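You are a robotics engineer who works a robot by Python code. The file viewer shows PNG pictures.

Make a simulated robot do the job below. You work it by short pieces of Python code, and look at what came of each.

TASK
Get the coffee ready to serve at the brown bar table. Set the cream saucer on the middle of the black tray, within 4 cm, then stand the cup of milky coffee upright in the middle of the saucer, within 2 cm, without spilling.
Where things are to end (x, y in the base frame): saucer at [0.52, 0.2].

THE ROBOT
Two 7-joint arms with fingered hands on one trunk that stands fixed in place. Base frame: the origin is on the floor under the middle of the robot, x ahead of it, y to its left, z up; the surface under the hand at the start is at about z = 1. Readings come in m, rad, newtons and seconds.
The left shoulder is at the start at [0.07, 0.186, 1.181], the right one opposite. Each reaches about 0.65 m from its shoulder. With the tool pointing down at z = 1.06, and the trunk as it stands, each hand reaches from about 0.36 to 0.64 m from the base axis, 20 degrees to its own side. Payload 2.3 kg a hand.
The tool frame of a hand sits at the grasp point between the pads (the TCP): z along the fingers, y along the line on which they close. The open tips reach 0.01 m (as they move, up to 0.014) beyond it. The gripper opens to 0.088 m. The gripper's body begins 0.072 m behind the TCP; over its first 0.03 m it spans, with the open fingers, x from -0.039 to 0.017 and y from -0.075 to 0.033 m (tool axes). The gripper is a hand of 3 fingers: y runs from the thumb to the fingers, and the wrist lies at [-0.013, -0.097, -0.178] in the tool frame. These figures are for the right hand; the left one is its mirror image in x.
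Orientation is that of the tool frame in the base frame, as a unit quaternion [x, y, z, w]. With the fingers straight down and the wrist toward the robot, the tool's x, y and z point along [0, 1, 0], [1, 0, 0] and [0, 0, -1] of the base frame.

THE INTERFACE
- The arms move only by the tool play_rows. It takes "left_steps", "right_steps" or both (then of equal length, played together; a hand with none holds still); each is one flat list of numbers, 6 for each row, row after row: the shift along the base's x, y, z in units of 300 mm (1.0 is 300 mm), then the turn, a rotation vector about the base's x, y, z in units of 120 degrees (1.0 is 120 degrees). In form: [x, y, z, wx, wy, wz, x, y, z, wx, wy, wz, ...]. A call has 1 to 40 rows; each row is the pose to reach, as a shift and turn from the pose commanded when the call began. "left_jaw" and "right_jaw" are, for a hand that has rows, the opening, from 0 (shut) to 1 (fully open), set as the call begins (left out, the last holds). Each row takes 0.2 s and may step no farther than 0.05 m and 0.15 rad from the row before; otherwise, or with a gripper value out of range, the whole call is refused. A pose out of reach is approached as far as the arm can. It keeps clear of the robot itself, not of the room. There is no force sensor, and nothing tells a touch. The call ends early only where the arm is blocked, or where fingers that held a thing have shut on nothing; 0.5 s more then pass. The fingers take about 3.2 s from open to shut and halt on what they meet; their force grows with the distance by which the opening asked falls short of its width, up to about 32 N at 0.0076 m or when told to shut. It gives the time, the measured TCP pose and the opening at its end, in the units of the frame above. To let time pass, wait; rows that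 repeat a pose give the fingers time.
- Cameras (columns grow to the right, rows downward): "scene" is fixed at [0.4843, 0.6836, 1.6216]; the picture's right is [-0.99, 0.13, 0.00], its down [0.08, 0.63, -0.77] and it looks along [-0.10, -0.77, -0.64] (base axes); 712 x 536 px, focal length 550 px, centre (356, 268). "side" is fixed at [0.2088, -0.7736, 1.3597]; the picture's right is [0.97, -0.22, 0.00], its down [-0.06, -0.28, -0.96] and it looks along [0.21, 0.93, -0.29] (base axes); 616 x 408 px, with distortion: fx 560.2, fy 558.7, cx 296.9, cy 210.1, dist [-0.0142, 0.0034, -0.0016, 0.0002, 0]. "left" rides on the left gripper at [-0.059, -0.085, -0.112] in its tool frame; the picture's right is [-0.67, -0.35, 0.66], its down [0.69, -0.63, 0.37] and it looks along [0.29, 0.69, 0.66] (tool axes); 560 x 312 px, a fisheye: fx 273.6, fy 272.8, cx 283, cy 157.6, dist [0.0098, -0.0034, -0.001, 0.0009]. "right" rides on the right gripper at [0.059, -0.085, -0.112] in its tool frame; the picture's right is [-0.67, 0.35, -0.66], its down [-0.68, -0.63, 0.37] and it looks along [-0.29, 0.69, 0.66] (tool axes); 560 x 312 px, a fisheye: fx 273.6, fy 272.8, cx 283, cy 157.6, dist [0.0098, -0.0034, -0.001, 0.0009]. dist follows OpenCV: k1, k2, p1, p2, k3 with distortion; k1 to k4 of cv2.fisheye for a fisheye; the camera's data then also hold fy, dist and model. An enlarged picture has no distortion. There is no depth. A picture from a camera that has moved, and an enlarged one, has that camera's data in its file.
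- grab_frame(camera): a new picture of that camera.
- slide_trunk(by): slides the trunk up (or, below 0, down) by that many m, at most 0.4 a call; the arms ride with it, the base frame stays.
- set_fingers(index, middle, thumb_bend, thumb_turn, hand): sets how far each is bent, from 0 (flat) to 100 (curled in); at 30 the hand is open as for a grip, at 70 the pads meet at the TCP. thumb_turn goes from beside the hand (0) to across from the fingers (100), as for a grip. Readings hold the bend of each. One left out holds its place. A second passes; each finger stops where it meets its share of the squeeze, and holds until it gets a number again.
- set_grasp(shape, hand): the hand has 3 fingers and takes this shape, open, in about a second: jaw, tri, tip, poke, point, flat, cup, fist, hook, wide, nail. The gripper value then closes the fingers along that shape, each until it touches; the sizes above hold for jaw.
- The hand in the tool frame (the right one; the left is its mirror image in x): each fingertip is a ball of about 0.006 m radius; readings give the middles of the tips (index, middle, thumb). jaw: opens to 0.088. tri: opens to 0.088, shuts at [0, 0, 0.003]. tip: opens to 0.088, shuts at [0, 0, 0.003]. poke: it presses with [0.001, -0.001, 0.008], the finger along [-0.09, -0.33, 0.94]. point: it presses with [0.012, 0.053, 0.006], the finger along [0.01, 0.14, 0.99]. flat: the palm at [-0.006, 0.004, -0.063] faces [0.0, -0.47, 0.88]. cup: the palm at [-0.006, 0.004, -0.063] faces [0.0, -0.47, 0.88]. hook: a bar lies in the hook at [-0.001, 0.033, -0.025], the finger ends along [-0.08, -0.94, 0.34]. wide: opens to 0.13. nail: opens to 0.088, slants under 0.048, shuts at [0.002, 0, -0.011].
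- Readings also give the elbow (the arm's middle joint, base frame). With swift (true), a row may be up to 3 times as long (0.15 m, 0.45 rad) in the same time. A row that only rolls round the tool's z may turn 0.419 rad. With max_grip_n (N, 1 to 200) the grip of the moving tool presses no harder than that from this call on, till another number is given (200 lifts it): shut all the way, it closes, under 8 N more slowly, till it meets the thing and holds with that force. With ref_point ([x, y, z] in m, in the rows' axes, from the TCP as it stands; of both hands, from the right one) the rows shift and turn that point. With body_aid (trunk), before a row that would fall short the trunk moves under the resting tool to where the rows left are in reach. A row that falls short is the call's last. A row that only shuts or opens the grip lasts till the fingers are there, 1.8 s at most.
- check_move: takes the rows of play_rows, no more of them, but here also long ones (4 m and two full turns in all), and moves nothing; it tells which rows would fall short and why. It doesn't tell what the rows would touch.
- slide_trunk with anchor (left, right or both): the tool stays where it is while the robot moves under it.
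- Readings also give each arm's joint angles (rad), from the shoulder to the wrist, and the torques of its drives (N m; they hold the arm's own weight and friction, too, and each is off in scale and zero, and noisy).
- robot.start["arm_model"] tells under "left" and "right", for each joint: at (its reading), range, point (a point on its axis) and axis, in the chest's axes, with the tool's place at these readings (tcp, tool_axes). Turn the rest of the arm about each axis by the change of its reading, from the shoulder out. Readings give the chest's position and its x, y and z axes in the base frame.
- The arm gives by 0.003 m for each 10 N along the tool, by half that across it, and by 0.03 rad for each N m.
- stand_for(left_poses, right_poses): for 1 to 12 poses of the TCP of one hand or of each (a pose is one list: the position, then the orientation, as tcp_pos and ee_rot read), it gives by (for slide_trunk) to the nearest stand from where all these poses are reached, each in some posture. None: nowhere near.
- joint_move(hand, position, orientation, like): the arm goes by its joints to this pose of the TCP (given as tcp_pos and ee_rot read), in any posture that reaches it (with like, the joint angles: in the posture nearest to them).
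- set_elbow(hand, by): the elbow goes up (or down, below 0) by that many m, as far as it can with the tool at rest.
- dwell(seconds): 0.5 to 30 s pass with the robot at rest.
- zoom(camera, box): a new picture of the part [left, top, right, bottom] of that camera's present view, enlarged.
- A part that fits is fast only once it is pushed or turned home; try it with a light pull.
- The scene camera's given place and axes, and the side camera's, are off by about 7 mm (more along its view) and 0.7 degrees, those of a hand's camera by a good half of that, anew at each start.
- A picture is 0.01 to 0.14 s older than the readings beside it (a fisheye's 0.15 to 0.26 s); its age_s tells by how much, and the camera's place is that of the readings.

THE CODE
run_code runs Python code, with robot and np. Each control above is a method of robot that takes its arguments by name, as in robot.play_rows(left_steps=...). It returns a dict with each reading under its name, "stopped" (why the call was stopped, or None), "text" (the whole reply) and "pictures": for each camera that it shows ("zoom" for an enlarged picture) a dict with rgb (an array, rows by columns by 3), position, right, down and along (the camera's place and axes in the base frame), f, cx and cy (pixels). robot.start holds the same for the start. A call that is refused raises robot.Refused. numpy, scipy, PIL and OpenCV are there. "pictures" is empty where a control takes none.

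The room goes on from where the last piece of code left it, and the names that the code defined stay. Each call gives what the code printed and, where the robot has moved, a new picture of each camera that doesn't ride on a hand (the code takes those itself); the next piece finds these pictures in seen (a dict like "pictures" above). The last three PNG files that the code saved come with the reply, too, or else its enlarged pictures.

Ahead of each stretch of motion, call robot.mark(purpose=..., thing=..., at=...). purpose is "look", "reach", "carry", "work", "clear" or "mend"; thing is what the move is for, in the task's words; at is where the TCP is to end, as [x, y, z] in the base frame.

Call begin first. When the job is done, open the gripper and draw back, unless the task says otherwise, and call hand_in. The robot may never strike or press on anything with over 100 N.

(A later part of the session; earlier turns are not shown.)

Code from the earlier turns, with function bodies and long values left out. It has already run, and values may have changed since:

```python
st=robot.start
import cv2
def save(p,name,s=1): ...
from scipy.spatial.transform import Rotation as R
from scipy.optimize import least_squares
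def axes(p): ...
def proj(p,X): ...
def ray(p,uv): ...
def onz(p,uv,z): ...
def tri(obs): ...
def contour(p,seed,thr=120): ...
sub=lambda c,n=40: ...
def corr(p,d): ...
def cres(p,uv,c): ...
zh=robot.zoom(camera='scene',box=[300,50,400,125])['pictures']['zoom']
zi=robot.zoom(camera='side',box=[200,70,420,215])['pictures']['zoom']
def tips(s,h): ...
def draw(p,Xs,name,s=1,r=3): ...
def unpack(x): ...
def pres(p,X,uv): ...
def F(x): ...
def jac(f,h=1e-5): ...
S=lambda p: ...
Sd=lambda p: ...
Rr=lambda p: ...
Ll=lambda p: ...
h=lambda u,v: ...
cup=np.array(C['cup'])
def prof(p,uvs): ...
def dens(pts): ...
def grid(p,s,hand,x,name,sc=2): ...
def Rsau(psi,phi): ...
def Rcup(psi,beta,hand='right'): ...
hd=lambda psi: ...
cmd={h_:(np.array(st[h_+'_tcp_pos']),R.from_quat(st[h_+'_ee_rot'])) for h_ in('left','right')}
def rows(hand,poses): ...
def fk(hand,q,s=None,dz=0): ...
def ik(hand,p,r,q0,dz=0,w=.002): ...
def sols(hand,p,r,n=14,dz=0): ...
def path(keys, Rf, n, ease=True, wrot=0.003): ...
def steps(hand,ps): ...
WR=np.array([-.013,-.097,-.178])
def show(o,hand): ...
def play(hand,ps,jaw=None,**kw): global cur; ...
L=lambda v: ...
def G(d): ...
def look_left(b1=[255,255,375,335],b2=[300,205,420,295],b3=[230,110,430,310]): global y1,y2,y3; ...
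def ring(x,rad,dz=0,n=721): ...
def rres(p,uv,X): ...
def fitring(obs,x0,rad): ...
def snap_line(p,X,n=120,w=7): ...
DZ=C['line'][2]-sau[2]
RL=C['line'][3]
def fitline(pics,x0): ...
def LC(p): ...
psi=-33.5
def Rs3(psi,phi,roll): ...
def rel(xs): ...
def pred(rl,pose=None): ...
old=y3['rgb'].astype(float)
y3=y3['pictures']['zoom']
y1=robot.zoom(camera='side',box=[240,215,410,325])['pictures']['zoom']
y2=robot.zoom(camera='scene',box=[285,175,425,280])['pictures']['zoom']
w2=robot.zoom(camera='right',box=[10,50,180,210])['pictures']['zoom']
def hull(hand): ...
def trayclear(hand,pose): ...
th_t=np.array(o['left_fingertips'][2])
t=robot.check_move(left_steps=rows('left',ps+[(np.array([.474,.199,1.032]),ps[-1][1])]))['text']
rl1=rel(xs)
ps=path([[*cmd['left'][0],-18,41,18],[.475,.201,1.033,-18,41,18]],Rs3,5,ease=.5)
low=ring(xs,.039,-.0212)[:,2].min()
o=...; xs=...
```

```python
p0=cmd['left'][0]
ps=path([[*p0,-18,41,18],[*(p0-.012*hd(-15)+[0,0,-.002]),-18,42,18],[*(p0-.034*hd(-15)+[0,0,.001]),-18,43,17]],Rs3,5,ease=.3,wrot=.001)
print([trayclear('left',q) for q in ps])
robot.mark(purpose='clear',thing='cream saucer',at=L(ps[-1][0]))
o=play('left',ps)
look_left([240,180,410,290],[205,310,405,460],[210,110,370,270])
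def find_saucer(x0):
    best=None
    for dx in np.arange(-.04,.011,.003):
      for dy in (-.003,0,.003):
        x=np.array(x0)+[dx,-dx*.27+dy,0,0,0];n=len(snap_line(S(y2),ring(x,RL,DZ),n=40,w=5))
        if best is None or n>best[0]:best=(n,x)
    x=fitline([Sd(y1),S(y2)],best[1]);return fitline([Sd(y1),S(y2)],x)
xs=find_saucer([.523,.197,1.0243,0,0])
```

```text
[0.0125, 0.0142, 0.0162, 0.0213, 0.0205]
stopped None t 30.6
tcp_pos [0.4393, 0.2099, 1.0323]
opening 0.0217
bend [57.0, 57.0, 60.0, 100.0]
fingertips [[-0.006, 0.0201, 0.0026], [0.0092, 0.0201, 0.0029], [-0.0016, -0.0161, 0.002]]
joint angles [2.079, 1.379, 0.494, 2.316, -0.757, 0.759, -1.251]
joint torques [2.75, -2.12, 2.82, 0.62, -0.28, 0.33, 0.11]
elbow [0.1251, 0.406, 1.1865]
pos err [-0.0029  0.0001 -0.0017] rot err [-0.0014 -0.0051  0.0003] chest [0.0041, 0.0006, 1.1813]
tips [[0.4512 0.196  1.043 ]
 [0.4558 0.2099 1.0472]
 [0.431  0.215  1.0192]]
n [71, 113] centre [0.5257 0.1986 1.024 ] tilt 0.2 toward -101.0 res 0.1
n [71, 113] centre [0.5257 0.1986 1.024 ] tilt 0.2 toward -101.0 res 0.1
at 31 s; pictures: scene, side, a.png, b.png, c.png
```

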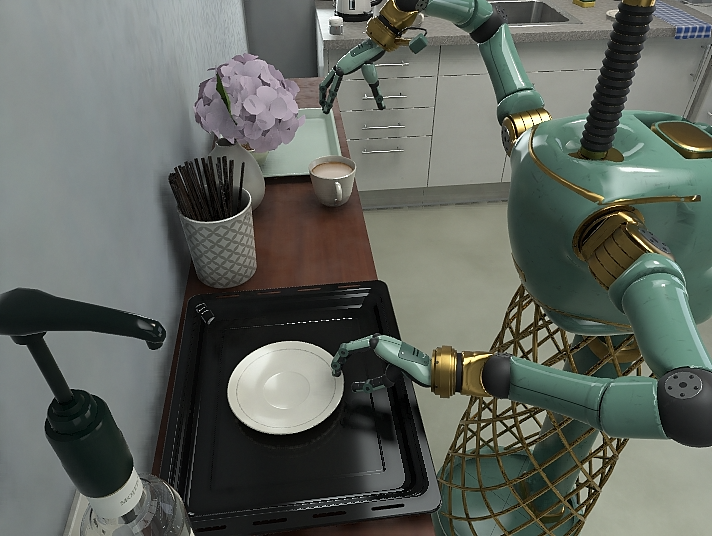

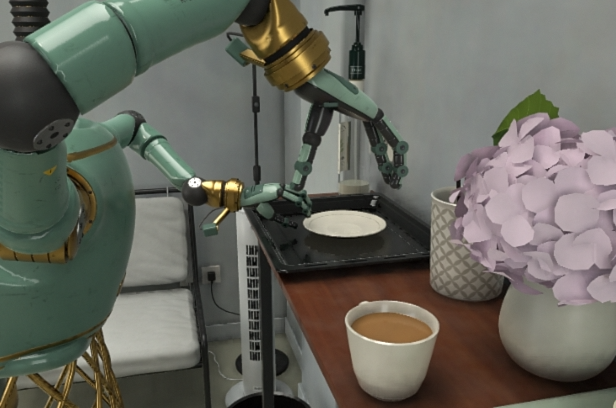

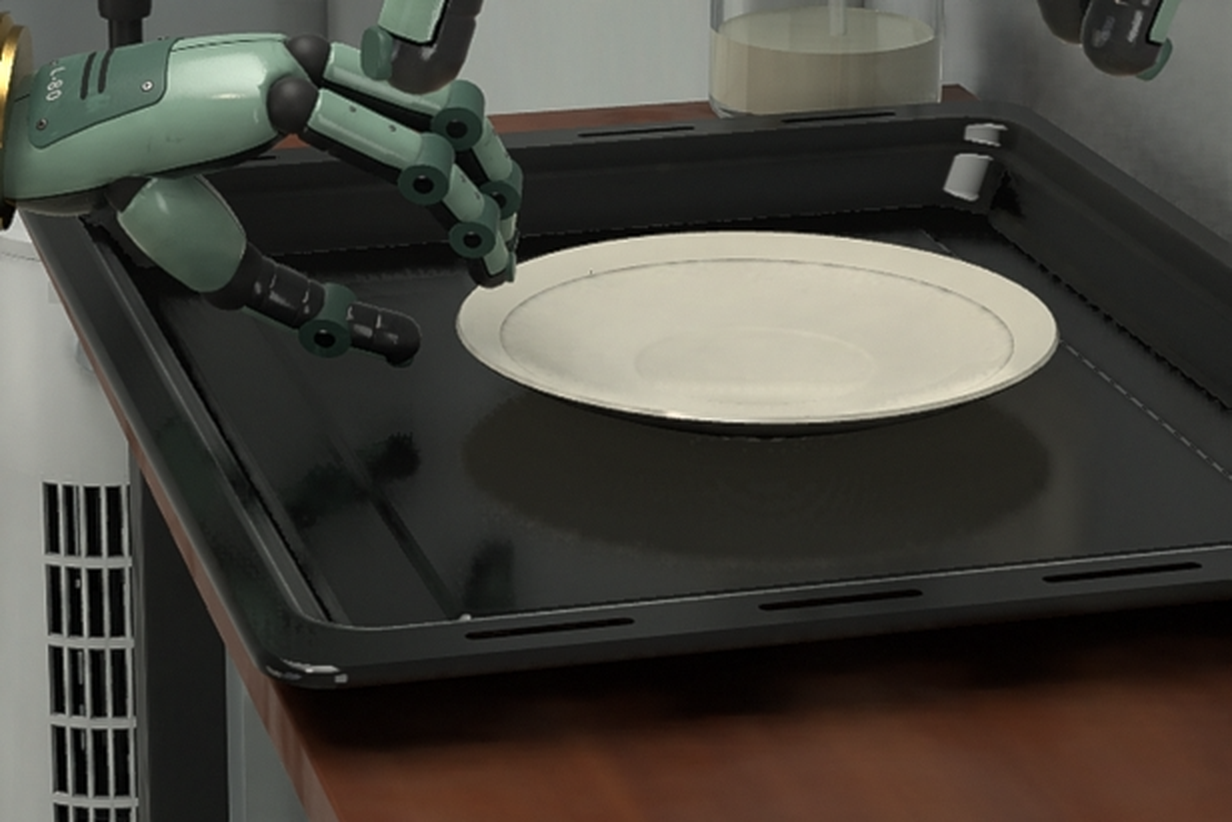

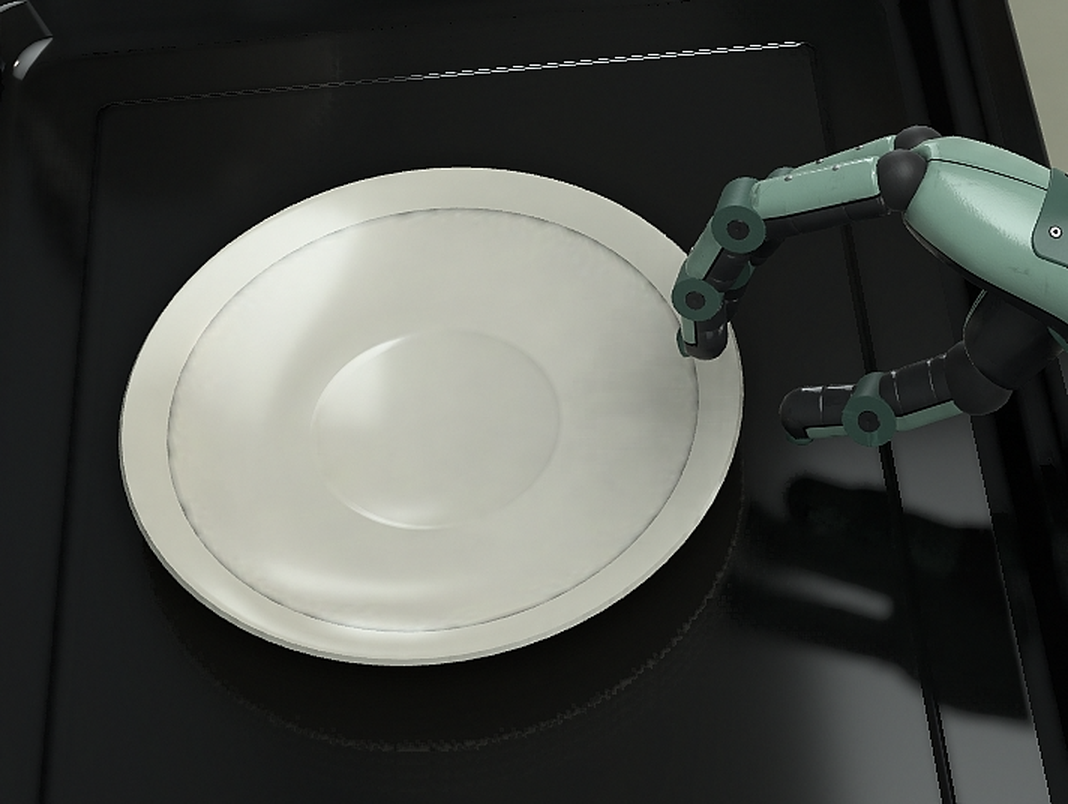

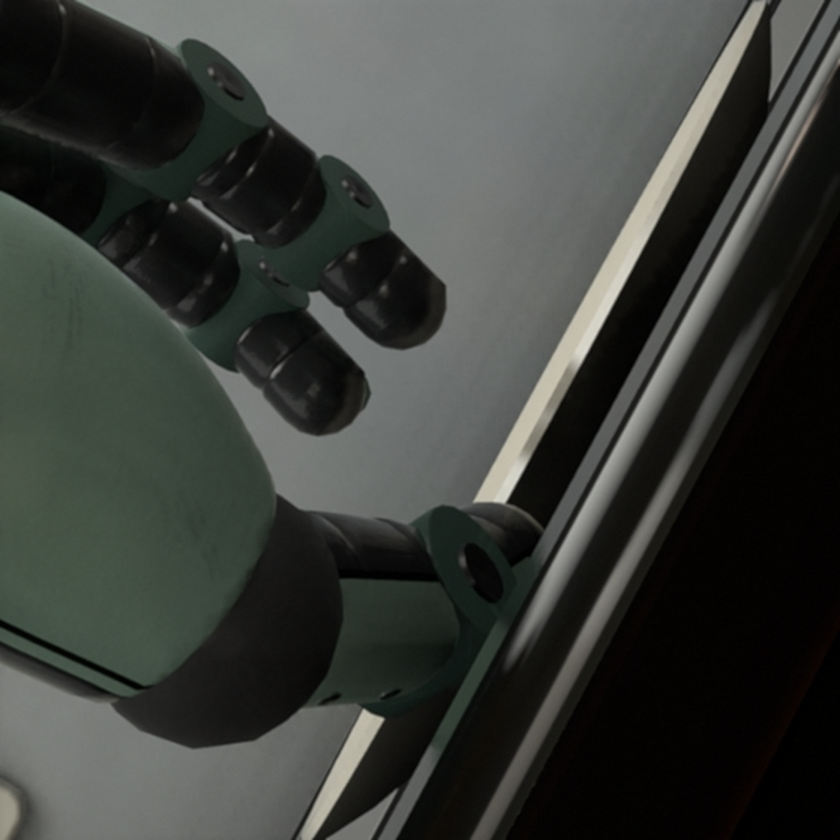

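```python
SAU=xs.copy()
p0r,r0r=np.array(st['right_tcp_pos']),R.from_quat(st['right_ee_rot'])
def joint(us,ud,off):
    f=lambda v:np.r_[pres(S(zh),p0r+r0r.apply(v+[off,0,0]),us),pres(Sd(zi),p0r+r0r.apply(v-[off,0,0]),h(*ud))]
    r=least_squares(f,np.zeros(3),jac=jac(f));return r.x
J={'iP':joint((237,316),(1017,448),.007),'iD':joint((208,394),(1051,554),.0065),'mP':joint((165,278),(1137,440),.007),'mD':joint((160,372),(1137,573),.0065),
   'tI':joint((566,348),(592,560),.0075),'tM':joint((526,245),(627,398),0),'mM':joint((262,128),(995,258),0),
   'tT':joint((578,406),(552,660),0),'iT':joint((191,436),(1054,622),0)}
for k,v in J.items():print(k,v)
J['iM']=J['mM']+[.025,-.002,0];J['mT']=np.array([-.009,.05,.003])
Rc=lambda z:np.interp(z,[1,1.012,1.028,1.0814],[.024,.033,.0385,.0478])
def contacts(beta,zc,zt):
    Q=Rcup(90,beta);tcp=np.array([0,-zc,zt]);out=[]
    for base,ch,rad,sg in[(np.array([0,-.023,-.078]),['tM','tI','tT'],.0065,-1),(J['iM'],['iP','iD','iT'],.006,1),(J['mM'],['mP','mD','mT'],.006,1)]:
        P=np.r_[np.linspace(J[ch[0]],J[ch[1]],20),np.linspace(J[ch[1]],J[ch[2]],20)]
        for a in np.arange(.3,-.3,-.002):
            W=tcp+Q.apply(base+R.from_rotvec([-sg*a,0,0]).apply(P-base));d=(np.linalg.norm(W[:,:2],axis=1)-Rc(W[:,2]))*.985-rad+.001
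            if d.min()<0:break
        i=d.argmin();out.append((round(float(np.linalg.norm(P[i]-P[-1])*1000)),round(float(np.degrees(np.arctan2(abs(W[i,0]),-W[i,1])))),round(float(W[i,2]),3),round(float(np.degrees(a)),1)))
    return out
for beta in(8,15,25):
    for zc in(-.005,0,.005,.01,.015): print(beta,zc,contacts(beta,zc,1.052))
for ps_ in(55,65,75,85):
    Q=Rcup(ps_,12);a=np.r_[cup[:2],1.052]-.005*hd(ps_);b=np.r_[SAU[:2],1.063]-.005*hd(ps_)
    print(ps_,robot.stand_for(right_poses=[L(np.r_[p,Q.as_quat()]) for p in(a,a+[0,0,.05],b+[0,0,.04],b)])['text'],trayclear('right',(b,Q)),np.linalg.norm(b+Q.apply(WR)-[.07,-.186,1.181]))
```

```text
iP [ 0.0065  0.0372 -0.0323]
iD [ 0.0057  0.0446 -0.0124]
mP [-0.0102  0.0532 -0.0359]
mD [-0.0101  0.055  -0.0118]
tI [ 0.0004 -0.0441 -0.018 ]
tM [ 0.0064 -0.034  -0.0437]
mM [-0.0118  0.0277 -0.0683]
tT [-0.001  -0.0495  0.0011]
iT [0.0045 0.0483 0.0017]
8 -0.005 [(32, 60, 1.059, 3.8), (31, 61, 1.062, 6.9), (0, 100, 1.042, -3.7)]
8 0 [(24, 63, 1.056, 1.3), (25, 64, 1.061, 3.8), (0, 94, 1.043, -3.2)]
8 0.005 [(12, 72, 1.053, -0.2), (18, 66, 1.06, 1.5), (0, 87, 1.043, -3.2)]
8 0.01 [(6, 73, 1.052, -1.4), (7, 73, 1.058, -0.0), (0, 81, 1.042, -3.6)]
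8 0.015 [(0, 74, 1.051, -2.4), (2, 74, 1.057, -1.1), (0, 75, 1.042, -4.4)]
15 -0.005 [(38, 56, 1.065, 5.3), (36, 58, 1.067, 9.1), (0, 98, 1.042, -3.6)]
15 0 [(29, 59, 1.061, 2.2), (29, 60, 1.065, 5.3), (0, 92, 1.042, -3.2)]
15 0.005 [(14, 70, 1.055, -0.0), (21, 63, 1.063, 2.4), (0, 86, 1.042, -3.3)]
15 0.01 [(7, 71, 1.053, -1.4), (10, 70, 1.059, 0.3), (0, 80, 1.042, -3.8)]
15 0.015 [(1, 73, 1.051, -2.5), (3, 72, 1.057, -1.0), (0, 74, 1.042, -4.7)]
25 -0.005 [(48, 49, 1.077, 10.3), (36, 61, 1.073, 13.1), (0, 96, 1.042, -3.4)]
25 0 [(41, 51, 1.073, 5.0), (36, 56, 1.072, 8.8), (0, 90, 1.042, -3.2)]
25 0.005 [(29, 56, 1.065, 1.3), (29, 58, 1.069, 4.6), (0, 84, 1.042, -3.4)]
25 0.01 [(12, 67, 1.056, -1.0), (20, 61, 1.065, 1.4), (0, 78, 1.042, -4.1)]
25 0.015 [(4, 69, 1.052, -2.5), (8, 69, 1.059, -0.7), (0, 72, 1.042, -5.2)]
55 by: -0.1 0.0248 0.4093837232524332
65 by: -0.1 0.0256 0.401809641820105
75 by: -0.1 0.0331 0.403437958391005
85 by: -0.1 0.0313 0.41411204620157965
at 31 s; pictures: scene, side
```

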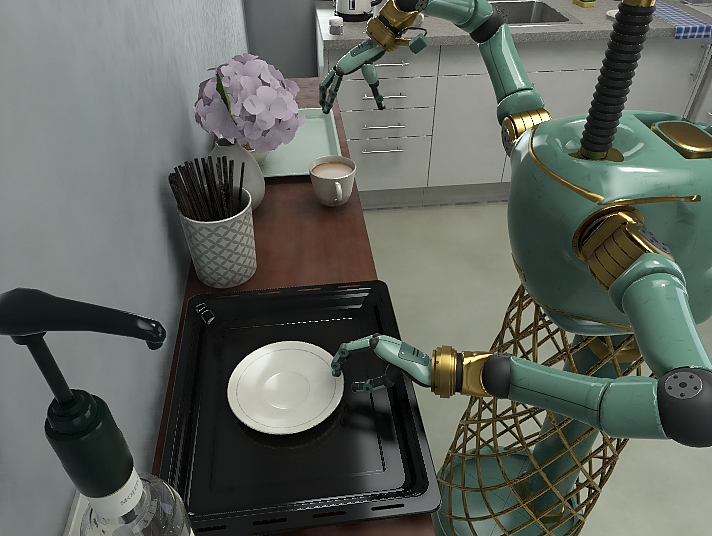

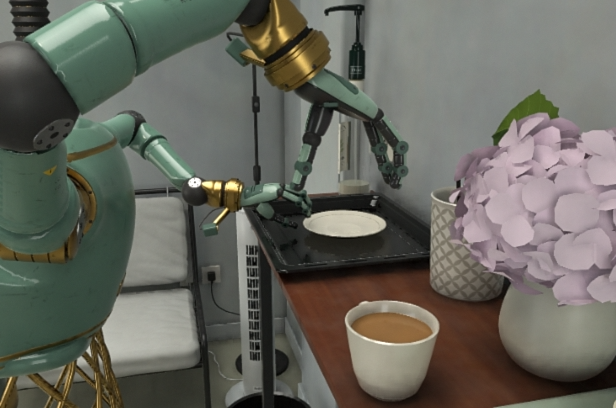

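```python
for be in(10,18):
  for ps_ in(50,65,80,95):
    Q=Rcup(ps_,be);a=np.r_[cup[:2],1.054]-.008*hd(ps_);b=np.r_[SAU[:2],1.065]-.008*hd(ps_)
    print(be,ps_,[robot.stand_for(right_poses=[L(np.r_[p,Q.as_quat()])])['text'] for p in(a-.07*hd(ps_),a,b+[0,0,.04],b)])
Q=Rcup(68,10);a=np.r_[cup[:2],1.054]-.008*hd(68);b=np.r_[SAU[:2],1.065]-.008*hd(68)
for dz in(0,-.06,-.12):
    print(dz,'pick');print(sols('right',a,Q,dz=dz,n=10));print('place');print(sols('right',b,Q,dz=dz,n=12))
```

```text
10 50 ['by: 0.0', 'by: 0.0', 'by: 0.0', 'by: -0.1']
10 65 ['by: 0.0', 'by: 0.0', 'by: 0.0', 'by: -0.1']
10 80 ['by: -0.1', 'by: -0.1', 'by: 0.0', 'by: -0.1']
10 95 ['by: None', 'by: -0.1', 'by: None', 'by: None']
18 50 ['by: 0.0', 'by: 0.0', 'by: 0.0', 'by: -0.1']
18 65 ['by: 0.0', 'by: 0.0', 'by: 0.0', 'by: -0.1']
18 80 ['by: -0.1', 'by: -0.1', 'by: 0.0', 'by: -0.1']
18 95 ['by: None', 'by: -0.1', 'by: None', 'by: None']
0 pick
[[ 0.26  0.35 -2.3   1.69  1.4   1.51 -2.68  0.14 -0.28  0.98]
 [ 1.28  1.64  1.35  1.69  0.54 -0.58 -0.85  0.07 -0.41  1.17]
 [ 1.25  1.64  1.39  1.69  0.55 -0.58 -0.85  0.08 -0.41  1.18]
 [ 0.95  1.64  1.67  1.69  0.6  -0.59 -0.89  0.08 -0.41  1.18]
 [ 0.56  1.65  2.02  1.69 -2.48  0.61  2.21  0.08 -0.41  1.18]
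 [ 0.56  1.65  2.02  1.69  0.66 -0.61 -0.93  0.08 -0.41  1.18]
 [ 2.03  0.52 -0.68  1.69 -1.22  1.72  1.88  0.25 -0.31  1.25]
 [ 2.41  0.98 -0.43  1.69 -1.69  1.16  1.82  0.17 -0.38  1.26]]
place
[[ 0.99 -0.19  1.98  1.11 -0.31  0.65 -0.54  0.26 -0.12  1.07]
 [ 1.08 -0.16  1.85  1.11  2.86 -0.68  2.74  0.27 -0.13  1.08]
 [ 1.34 -0.14  1.44  1.11 -0.16  0.74  0.02  0.29 -0.13  1.13]
 [ 1.35 -0.15  1.41  1.11 -0.16  0.75  0.05  0.29 -0.13  1.13]
 [ 1.79 -0.4   0.65  1.11  0.11  0.76  0.84  0.27 -0.08  1.21]
 [ 1.79 -0.4   0.65  1.11  0.11  0.76  0.84  0.27 -0.08  1.21]]
-0.06 pick
[[ 0.44  0.38 -2.27  1.79 -1.83 -1.66  0.66  0.17 -0.29  0.94]
 [-0.59  1.23 -2.48  1.79 -0.69 -0.58  0.3   0.05 -0.4   1.06]
 [-1.    1.34 -2.23  1.79 -0.29 -0.5  -0.01  0.05 -0.41  1.09]
 [ 1.14  1.74  1.72  1.79  0.25 -0.49 -0.45  0.06 -0.41  1.13]
 [-0.23  2.11  2.57  1.79 -1.92  0.9   2.03  0.11 -0.39  1.22]
 [ 2.65  0.8  -0.62  1.79  1.48 -1.19 -1.19  0.16 -0.36  1.25]]
place
[[ 1.26 -0.13  1.82  1.22 -0.03  0.8  -0.47  0.29 -0.13  1.06]
 [ 1.31 -0.12  1.76  1.22 -0.02  0.8  -0.4   0.29 -0.13  1.07]
 [ 1.59 -0.12  1.37  1.22  0.1   0.79  0.02  0.29 -0.13  1.12]
 [ 1.81 -0.21  1.05  1.22  0.19  0.75  0.38  0.29 -0.12  1.16]
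 [ 2.04 -0.4   0.66  1.22  0.26  0.68  0.85  0.26 -0.08  1.2 ]
 [ 2.04 -0.4   0.66  1.22  0.26  0.68  0.85  0.26 -0.08  1.2 ]]
-0.12 pick
[[ 0.84  0.3  -2.19  1.81  1.04  2.01 -2.41  0.24 -0.27  0.93]
 [ 2.38  1.82  0.98  1.81  2.39  0.62 -2.6   0.05 -0.41  1.03]
 [ 2.37  1.82  0.98  1.81 -0.75 -0.62  0.54  0.05 -0.41  1.03]
 [ 2.    1.78  1.27  1.81 -0.56 -0.56  0.4   0.05 -0.41  1.04]
 [ 1.44  1.77  1.72  1.81 -0.29 -0.51  0.18  0.05 -0.41  1.07]
 [ 2.16  0.16 -1.15  1.81  2.1  -2.01 -0.84  0.26 -0.24  1.18]
 [-0.39  2.57  2.4   1.81 -1.62  1.29  2.13  0.16 -0.32  1.22]]
place
[[ 1.32 -0.18  2.03  1.23  0.1   0.88 -0.73  0.29 -0.12  1.02]
 [ 1.53 -0.12  1.73  1.23  0.23  0.84 -0.42  0.29 -0.14  1.06]
 [ 1.64 -0.11  1.59  1.23 -2.86 -0.82  2.86  0.29 -0.14  1.08]
 [ 1.9  -0.15  1.22  1.23  0.39  0.72  0.11  0.28 -0.13  1.13]
 [ 2.25 -0.4   0.66  1.23  0.42  0.53  0.83  0.24 -0.08  1.18]
 [ 2.25 -0.4   0.66  1.23 -2.72 -0.53 -2.31  0.24 -0.08  1.18]]
at 31 s; pictures: scene, side
```

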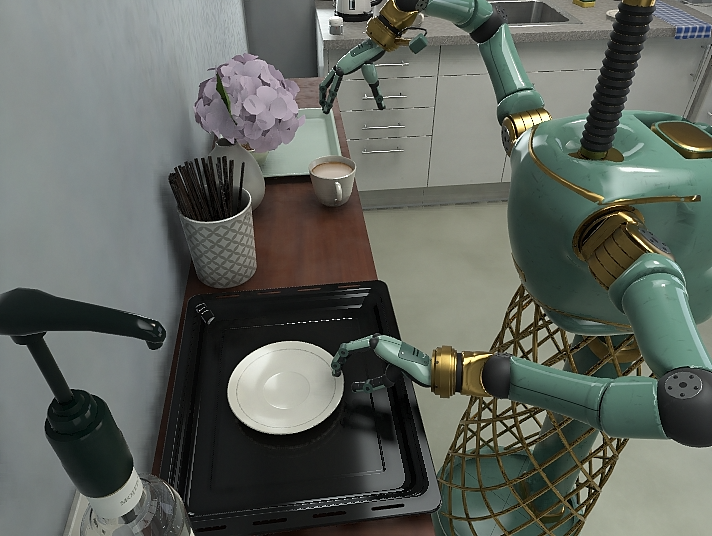

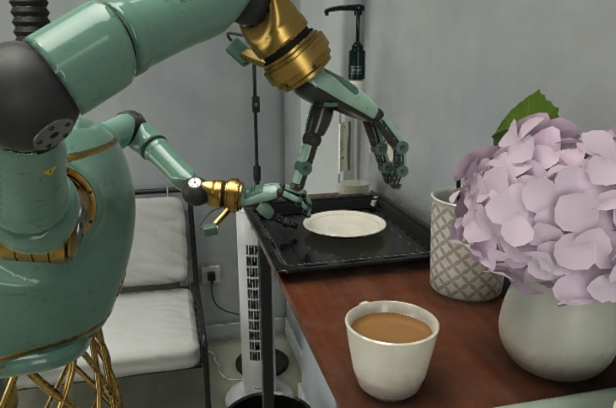

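```python
def cup_paths(p1,p2,be,n1=14,n2=20,zt=1.054):
    a=np.r_[cup[:2],zt]-.008*hd(p1);b=np.r_[SAU[:2],zt+.011]-.008*hd(p2)
    pre=a-.05*hd(p1)+[0,0,.02]
    A=path([[*cmd['right'][0],90,90],[.385,-.30,1.16,(90+p1)/2,52],[*(pre+[-.004,-.008,.03]),p1+2,be+8],[*pre,p1,be]],Rcup,n1)
    B=path([[*a,p1,be],[*(a+[0.003,.005,.045]),p1,be],[.44,-.1,zt+.06,(2*p1+p2)/3,be],[.48,.08,zt+.06,(p1+4*p2)/5,be],[*(b+[0,0,.03]),p2,be],[*b,p2,be]],Rcup,n2)
    return A,[(a,Rcup(p1,be))],B
for p1,p2,be in[(58,58,10),(62,70,10),(62,80,10),(62,70,15)]:
    A,M,B=cup_paths(p1,p2,be);print(p1,p2,be,robot.check_move(right_steps=rows('right',A+M+B))['text'])
X=np.array([p+r.apply(v) for p,r in [cmd['right']]+A+M for v in([-.01,.08,-.012],[0,-.078,-.012])])
g1=robot.zoom(camera='scene',box=[190,50,410,215])['pictures']['zoom'];g2_=robot.grab_frame(camera='side')['pictures']['side'];g3_=robot.grab_frame(camera='right')['pictures']['right']
draw(S(g1),X,'a.png',1.6);draw(Sd(g2_),X,'b.png',2);draw(Rr(g3_),X,'c.png',2)
```

```text
58 58 10 every row is in reach
right fingertips at the last pose, as now bent (base frame): [[0.563, 0.169, 1.069], [0.563, 0.167, 1.055], [0.478, 0.22, 1.065]]
62 70 10 every row is in reach
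right fingertips at the last pose, as now bent (base frame): [[0.568, 0.177, 1.069], [0.569, 0.176, 1.055], [0.474, 0.21, 1.065]]
62 80 10 every row is in reach
right fingertips at the last pose, as now bent (base frame): [[0.571, 0.185, 1.069], [0.572, 0.184, 1.055], [0.473, 0.201, 1.065]]
62 70 15 every row is in reach
right fingertips at the last pose, as now bent (base frame): [[0.568, 0.178, 1.069], [0.568, 0.175, 1.055], [0.474, 0.21, 1.065]]
at 31 s; pictures: scene, side, a.png, b.png, c.png
```

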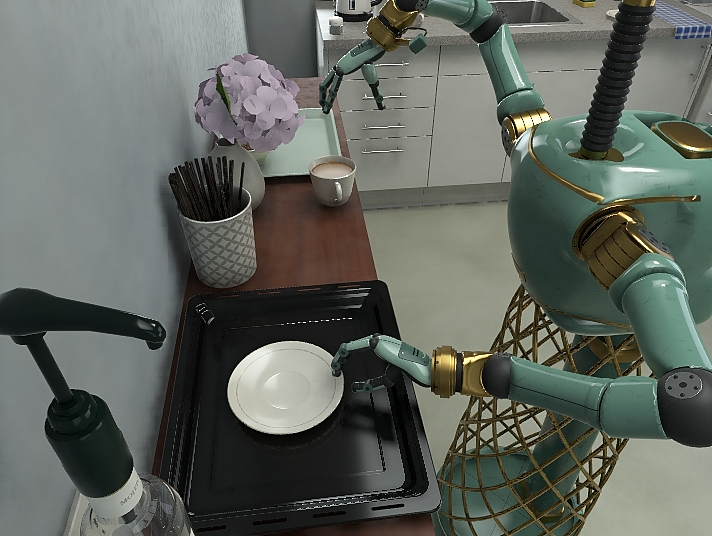

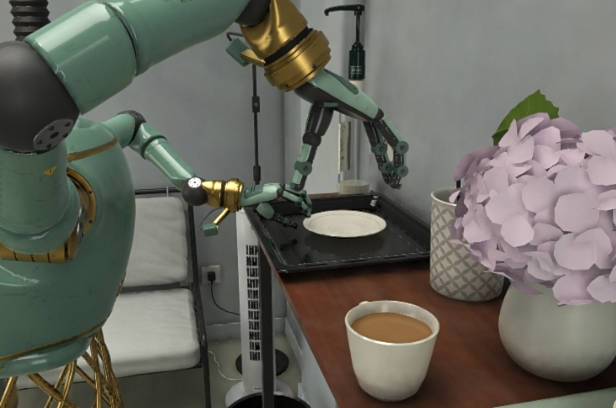

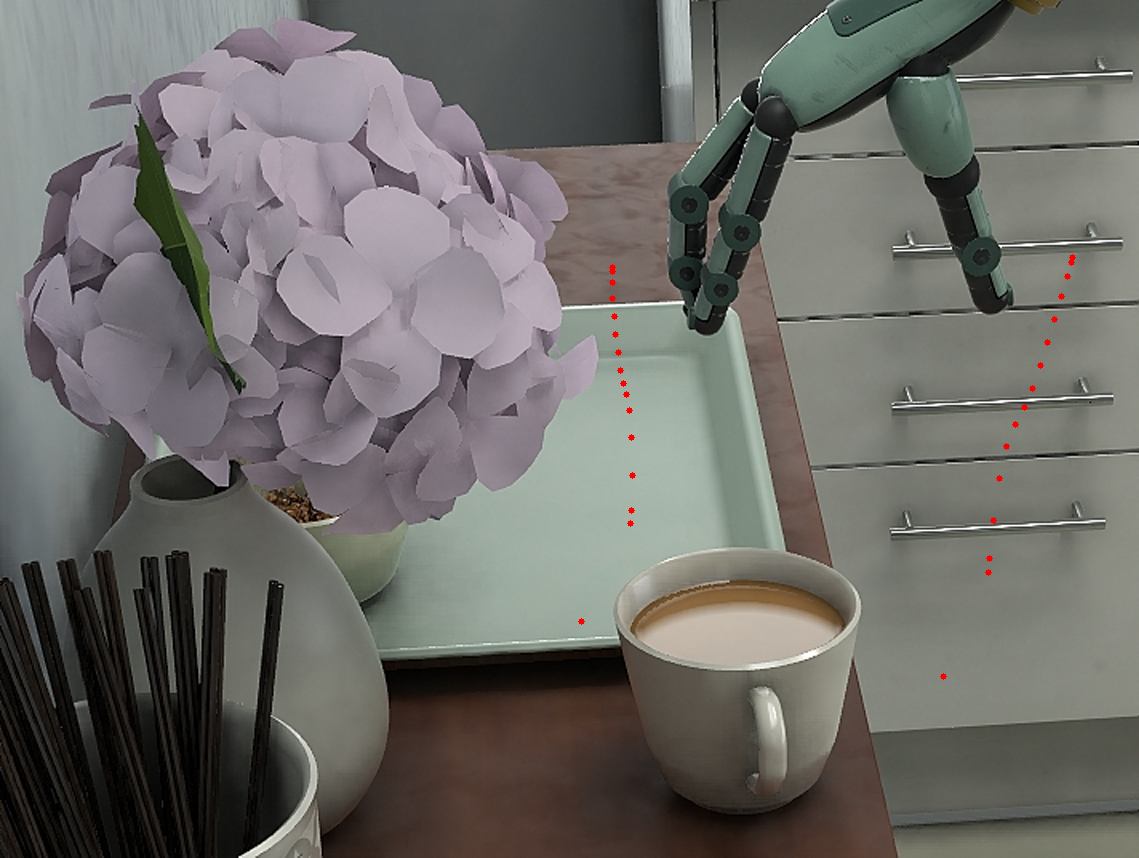

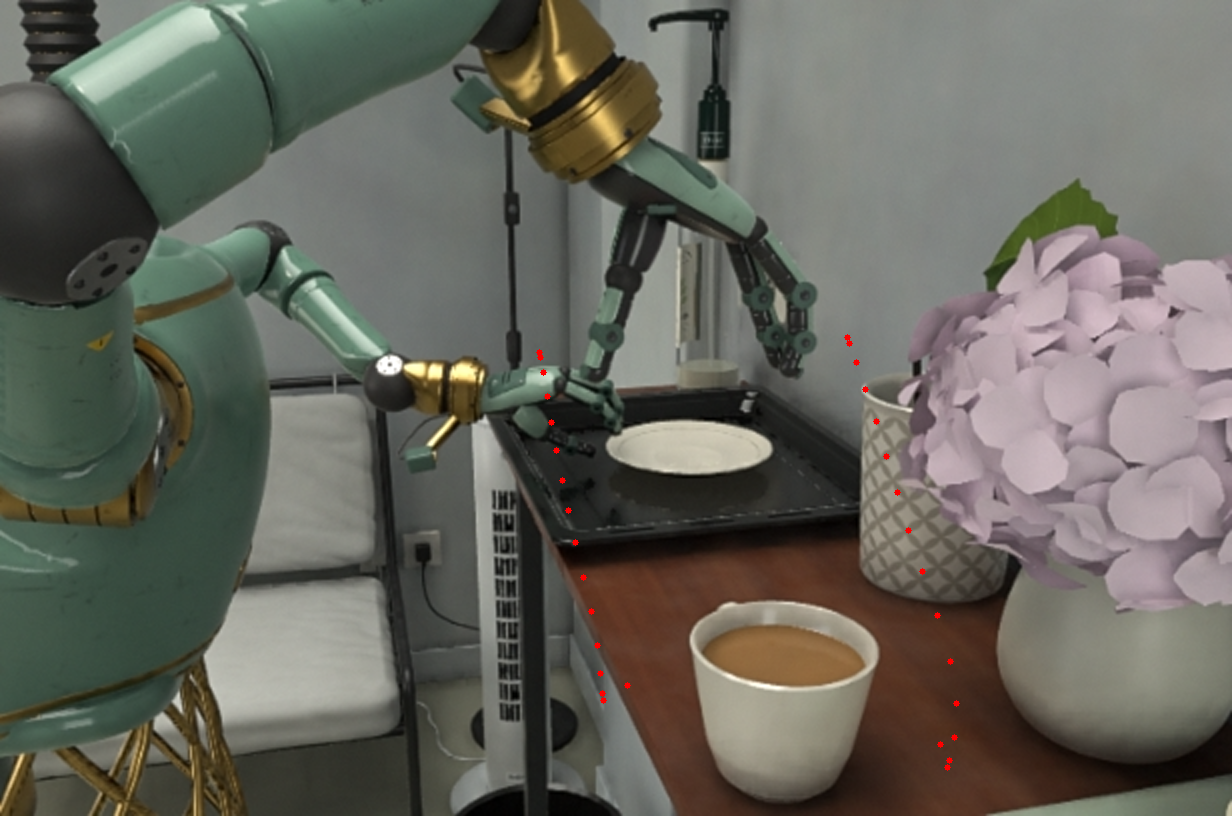

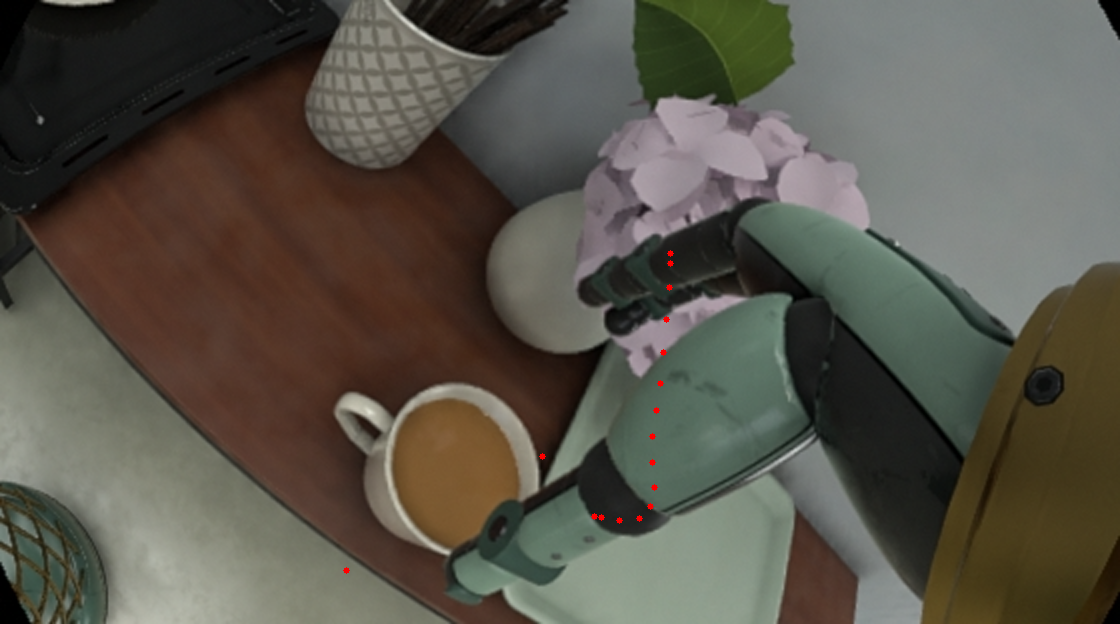

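```python
for z in(1.01,1.02,1.03): print('green tray edge',z,onz(S(g1),[np.array([500,650])/1.6],z)[0],onz(Rr(g3_),[h(573,410)],z)[0],onz(Sd(g2_),[h(1150,797)],z)[0])
psL=path([[*cmd['left'][0],-18,43,17],[.433,.22,1.07,-18,44,15],[.385,.33,1.13,-18,46,5]],Rs3,7,ease=.2,wrot=.001)
P1,P2,BE,ZT=62,70,10,1.054
a=np.r_[cup[:2],ZT]-.008*hd(P1);pre=a-.05*hd(P1)+[0,0,.015]
A=path([[*cmd['right'][0],90,90],[.368,-.30,1.16,(90+P1)/2,52],[*(pre+[-.012,-.010,.03]),P1+2,BE+8],[*pre,P1,BE]],Rcup,14)
print(steps('left',psL),steps('right',A),[trayclear('left',q) for q in psL])
t1=robot.check_move(left_steps=rows('left',psL))['text'];t2=robot.check_move(right_steps=rows('right',A+sum(cup_paths(P1,P2,BE)[1:],[])))['text'];print(t1,t2)
if t1.startswith('every') and t2.startswith('every'):
    robot.mark(purpose='clear',thing='cream saucer',at=L(psL[-1][0]))
    o=play('left',psL,jaw=1)
    robot.mark(purpose='reach',thing='cup of milky coffee',at=L(a))
    cur=o=robot.set_grasp(shape='wide',hand='right')
    o=play('right',A)
    def look_right(b1,b2,b3=None):
        global y1,y2,y3
        y1=robot.zoom(camera='side',box=b1)['pictures']['zoom']
        y2=robot.zoom(camera='scene',box=b2)['pictures']['zoom']
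        y3=robot.zoom(camera='right',box=b3 or [100,50,360,310])['pictures']['zoom']
        save(y1,'a.png',2);save(y2,'b.png',1.5);save(y3,'c.png',1.5)
    look_right([260,255,490,408],[285,115,425,220])
    T=tips(o,'right');draw(Sd(y1),T,'a.png',2);draw(S(y2),T,'b.png',1.5)
```

```text
green tray edge 1.01 [ 0.515 -0.395  1.01 ] [ 0.5586 -0.3766  1.01  ] [ 0.5907 -0.366   1.01  ]
green tray edge 1.02 [ 0.5145 -0.3773  1.02  ] [ 0.5504 -0.3708  1.02  ] [ 0.5797 -0.3777  1.02  ]
green tray edge 1.03 [ 0.5141 -0.3596  1.03  ] [ 0.5422 -0.365   1.03  ] [ 0.5688 -0.3894  1.03  ]
(np.float64(0.03363038863339279), 0.04204107821910218) (np.float64(0.018600769042202717), 0.13859910831993336) [0.0305, 0.0518, 0.0701, 0.0867, 0.1, 0.1088, 0.1116]
every row is in reach
left fingertips at the last pose, as now bent (base frame): [[0.396, 0.319, 1.14], [0.401, 0.333, 1.141], [0.373, 0.333, 1.116]] every row is in reach
right fingertips at the last pose, as now bent (base frame): [[0.568, 0.177, 1.069], [0.569, 0.176, 1.055], [0.474, 0.21, 1.065]]
stopped None t 33.1
tcp_pos [0.3835, 0.3311, 1.1306]
opening 0.088
bend [30.0, 30.0, 33.0, 97.0]
fingertips [[-0.0042, 0.05, 0.0024], [0.0087, 0.0504, 0.0027], [-0.0002, -0.0493, 0.0004]]
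joint angles [0.675, 2.192, 2.103, 2.162, 1.121, -0.394, -2.578]
joint torques [1.84, 3.62, 2.51, -0.64, 0.32, -0.46, -0.06]
elbow [0.0081, 0.3823, 1.2781]
pos err [-0.0015  0.0011  0.0006] rot err [-0.0017  0.0024 -0.0013] chest [0.0032, 0.0011, 1.1808]
tips [[0.4172 0.3128 1.1631]
 [0.4216 0.3248 1.1642]
 [0.3508 0.3446 1.0962]]
stopped None t 37.4
tcp_pos [0.3932, -0.3416, 1.068]
opening 0.1297
bend [13.0, 15.0, 0.0, 100.0]
fingertips [[0.0054, 0.0701, -0.0118], [-0.0088, 0.0709, -0.0114], [0.0003, -0.0709, -0.0123]]
joint angles [2.669, 2.238, 0.716, 1.73, -0.986, -0.792, 0.342]
joint torques [0.77, -5.54, 2.17, 1.76, 0.25, 0.3, 0.01]
elbow [0.0249, -0.3759, 1.0587]
pos err [ 0.0006  0.0007 -0.001 ] rot err [0.0031 0.0074 0.0014] chest [0.0029, 0.0002, 1.1814]
tips [[ 0.4502 -0.3839  1.0748]
 [ 0.4498 -0.386   1.0608]
 [ 0.3249 -0.3191  1.071 ]]
at 37 s; pictures: scene, side, c.png, a.png, b.png
```

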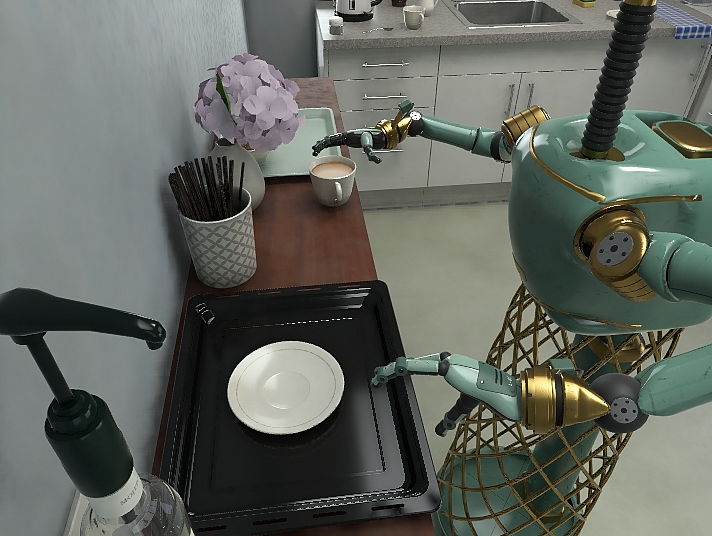

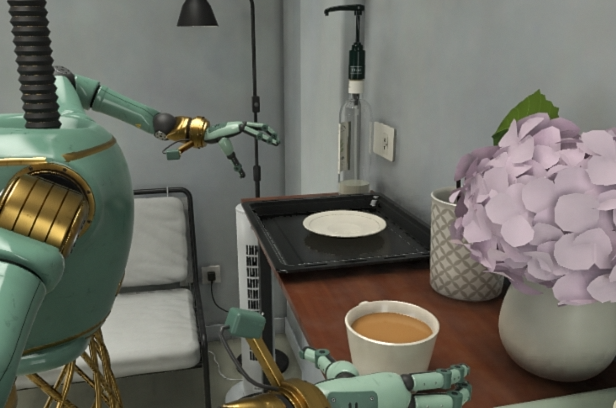

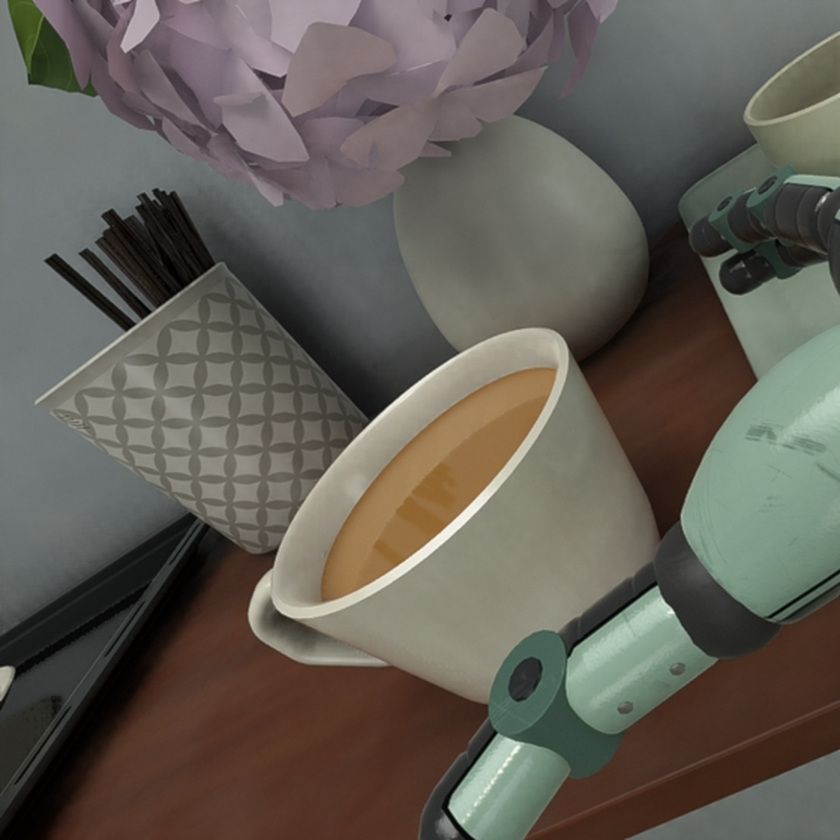

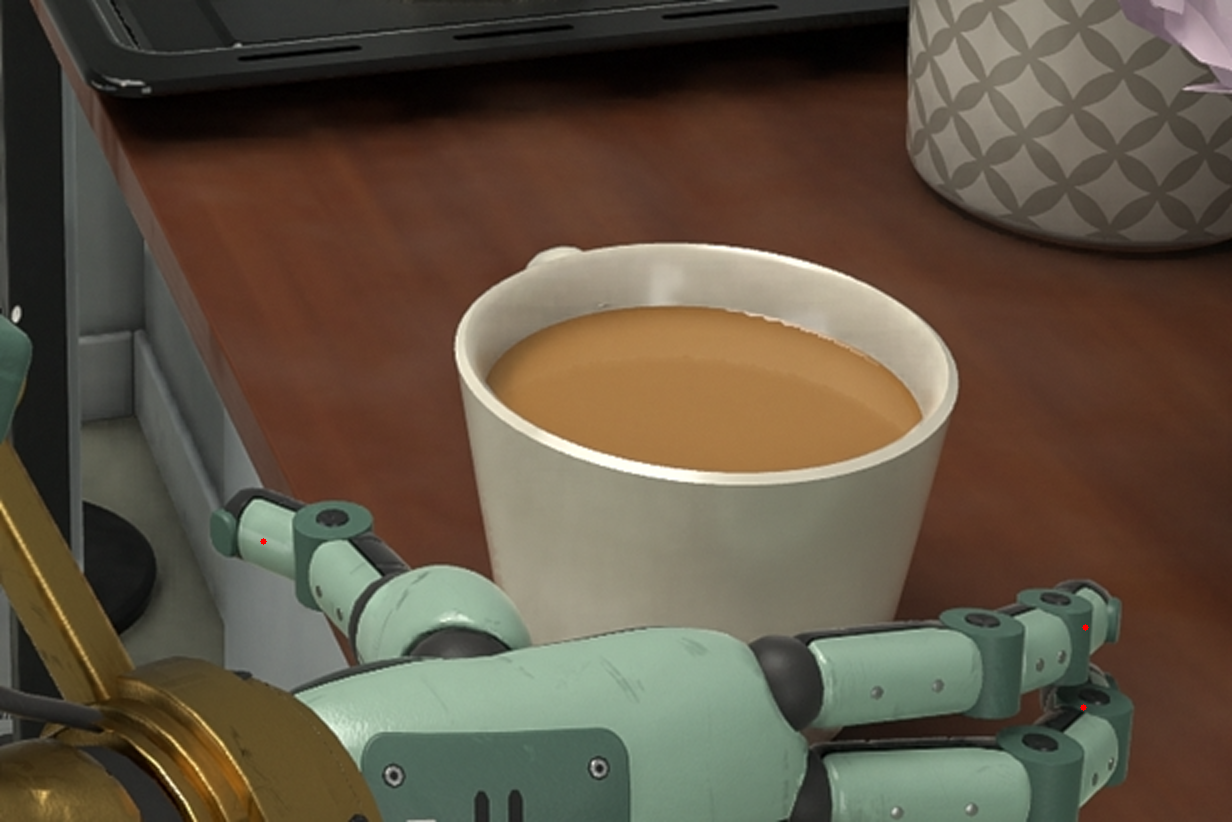

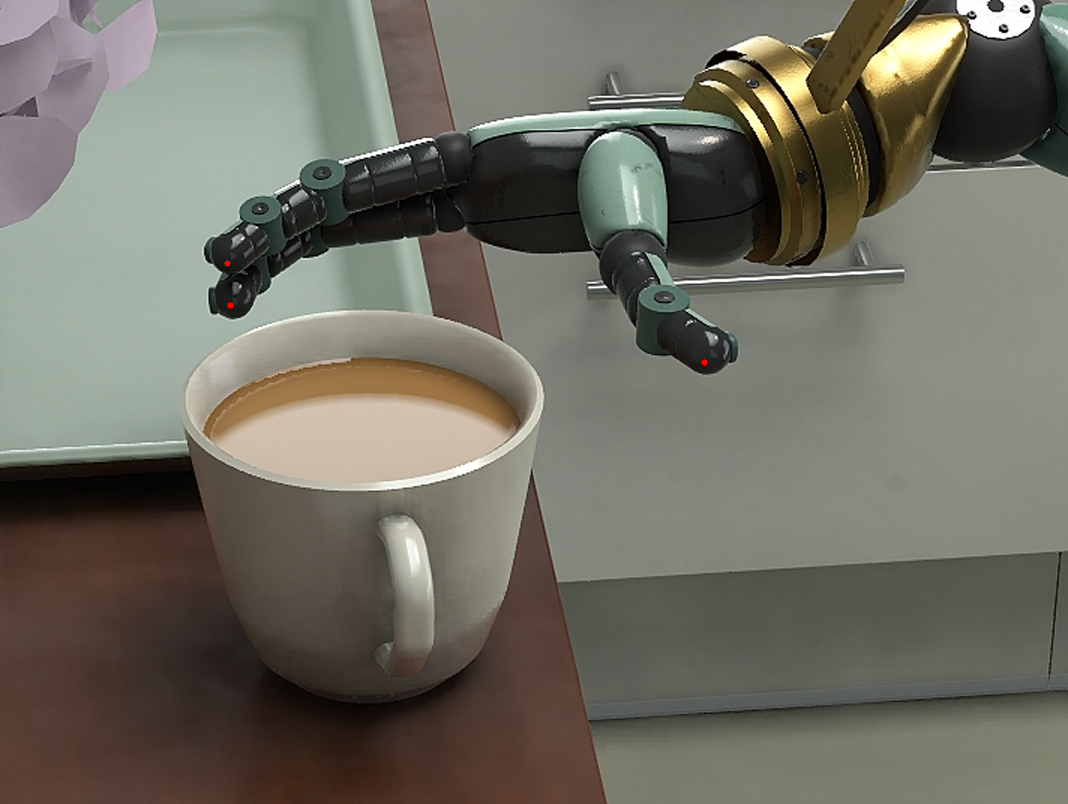

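```python
ZT=1.053;a=np.r_[cup[:2],ZT]-.008*hd(P1)
ps=path([[*pre,P1,BE],[*(a-.02*hd(P1)+[0,0,.003]),P1,BE],[*a,P1,BE]],Rcup,6,ease=.4)
robot.mark(purpose='reach',thing='cup of milky coffee',at=L(a))
o=play('right',ps,jaw=.86)
o=play('right',ps[-1:],jaw=.55,max_grip_n=25)
look_right([280,255,510,408],[275,125,415,230])
```

```text
stopped None t 39.5
tcp_pos [0.4149, -0.2974, 1.0533]
opening 0.1116
bend [22.0, 22.0, 0.0, 100.0]
fingertips [[0.0057, 0.0608, -0.0049], [-0.0091, 0.0606, -0.004], [-0.0002, -0.0624, -0.0053]]
joint angles [2.714, 2.217, 0.501, 1.841, -1.054, -0.564, 0.384]
joint torques [1.23, -4.19, 2.19, 1.69, 0.24, 0.34, -0.02]
elbow [0.0381, -0.3729, 1.0557]
pos err [-0.0012  0.0007  0.0003] rot err [0.0023 0.0004 0.0008] chest [0.0031, 0.0004, 1.1814]
tips [[ 0.4668 -0.3293  1.0597]
 [ 0.4658 -0.3307  1.0449]
 [ 0.3573 -0.2728  1.0541]]
stopped None t 41.7
tcp_pos [0.416, -0.2974, 1.0526]
opening 0.0768
bend [35.0, 38.0, 33.0, 98.0]
fingertips [[0.0036, 0.0445, 0.0045], [-0.0103, 0.042, 0.0035], [-0.0012, -0.0473, 0.0016]]
joint angles [2.716, 2.213, 0.496, 1.843, -1.056, -0.559, 0.386]
joint torques [2.19, -4.71, 3.11, 2.41, 0.54, 0.67, 0.11]
elbow [0.0336, -0.3756, 1.0555]
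pos err [-0.0001  0.0007 -0.0004] rot err [0.0023 0.0004 0.0008] chest [0.0025, -0.0008, 1.1816]
tips [[ 0.4577 -0.3138  1.0553]
 [ 0.4539 -0.3156  1.0418]
 [ 0.3749 -0.274   1.0512]]
at 42 s; pictures: scene, side, a.png, b.png, c.png
```

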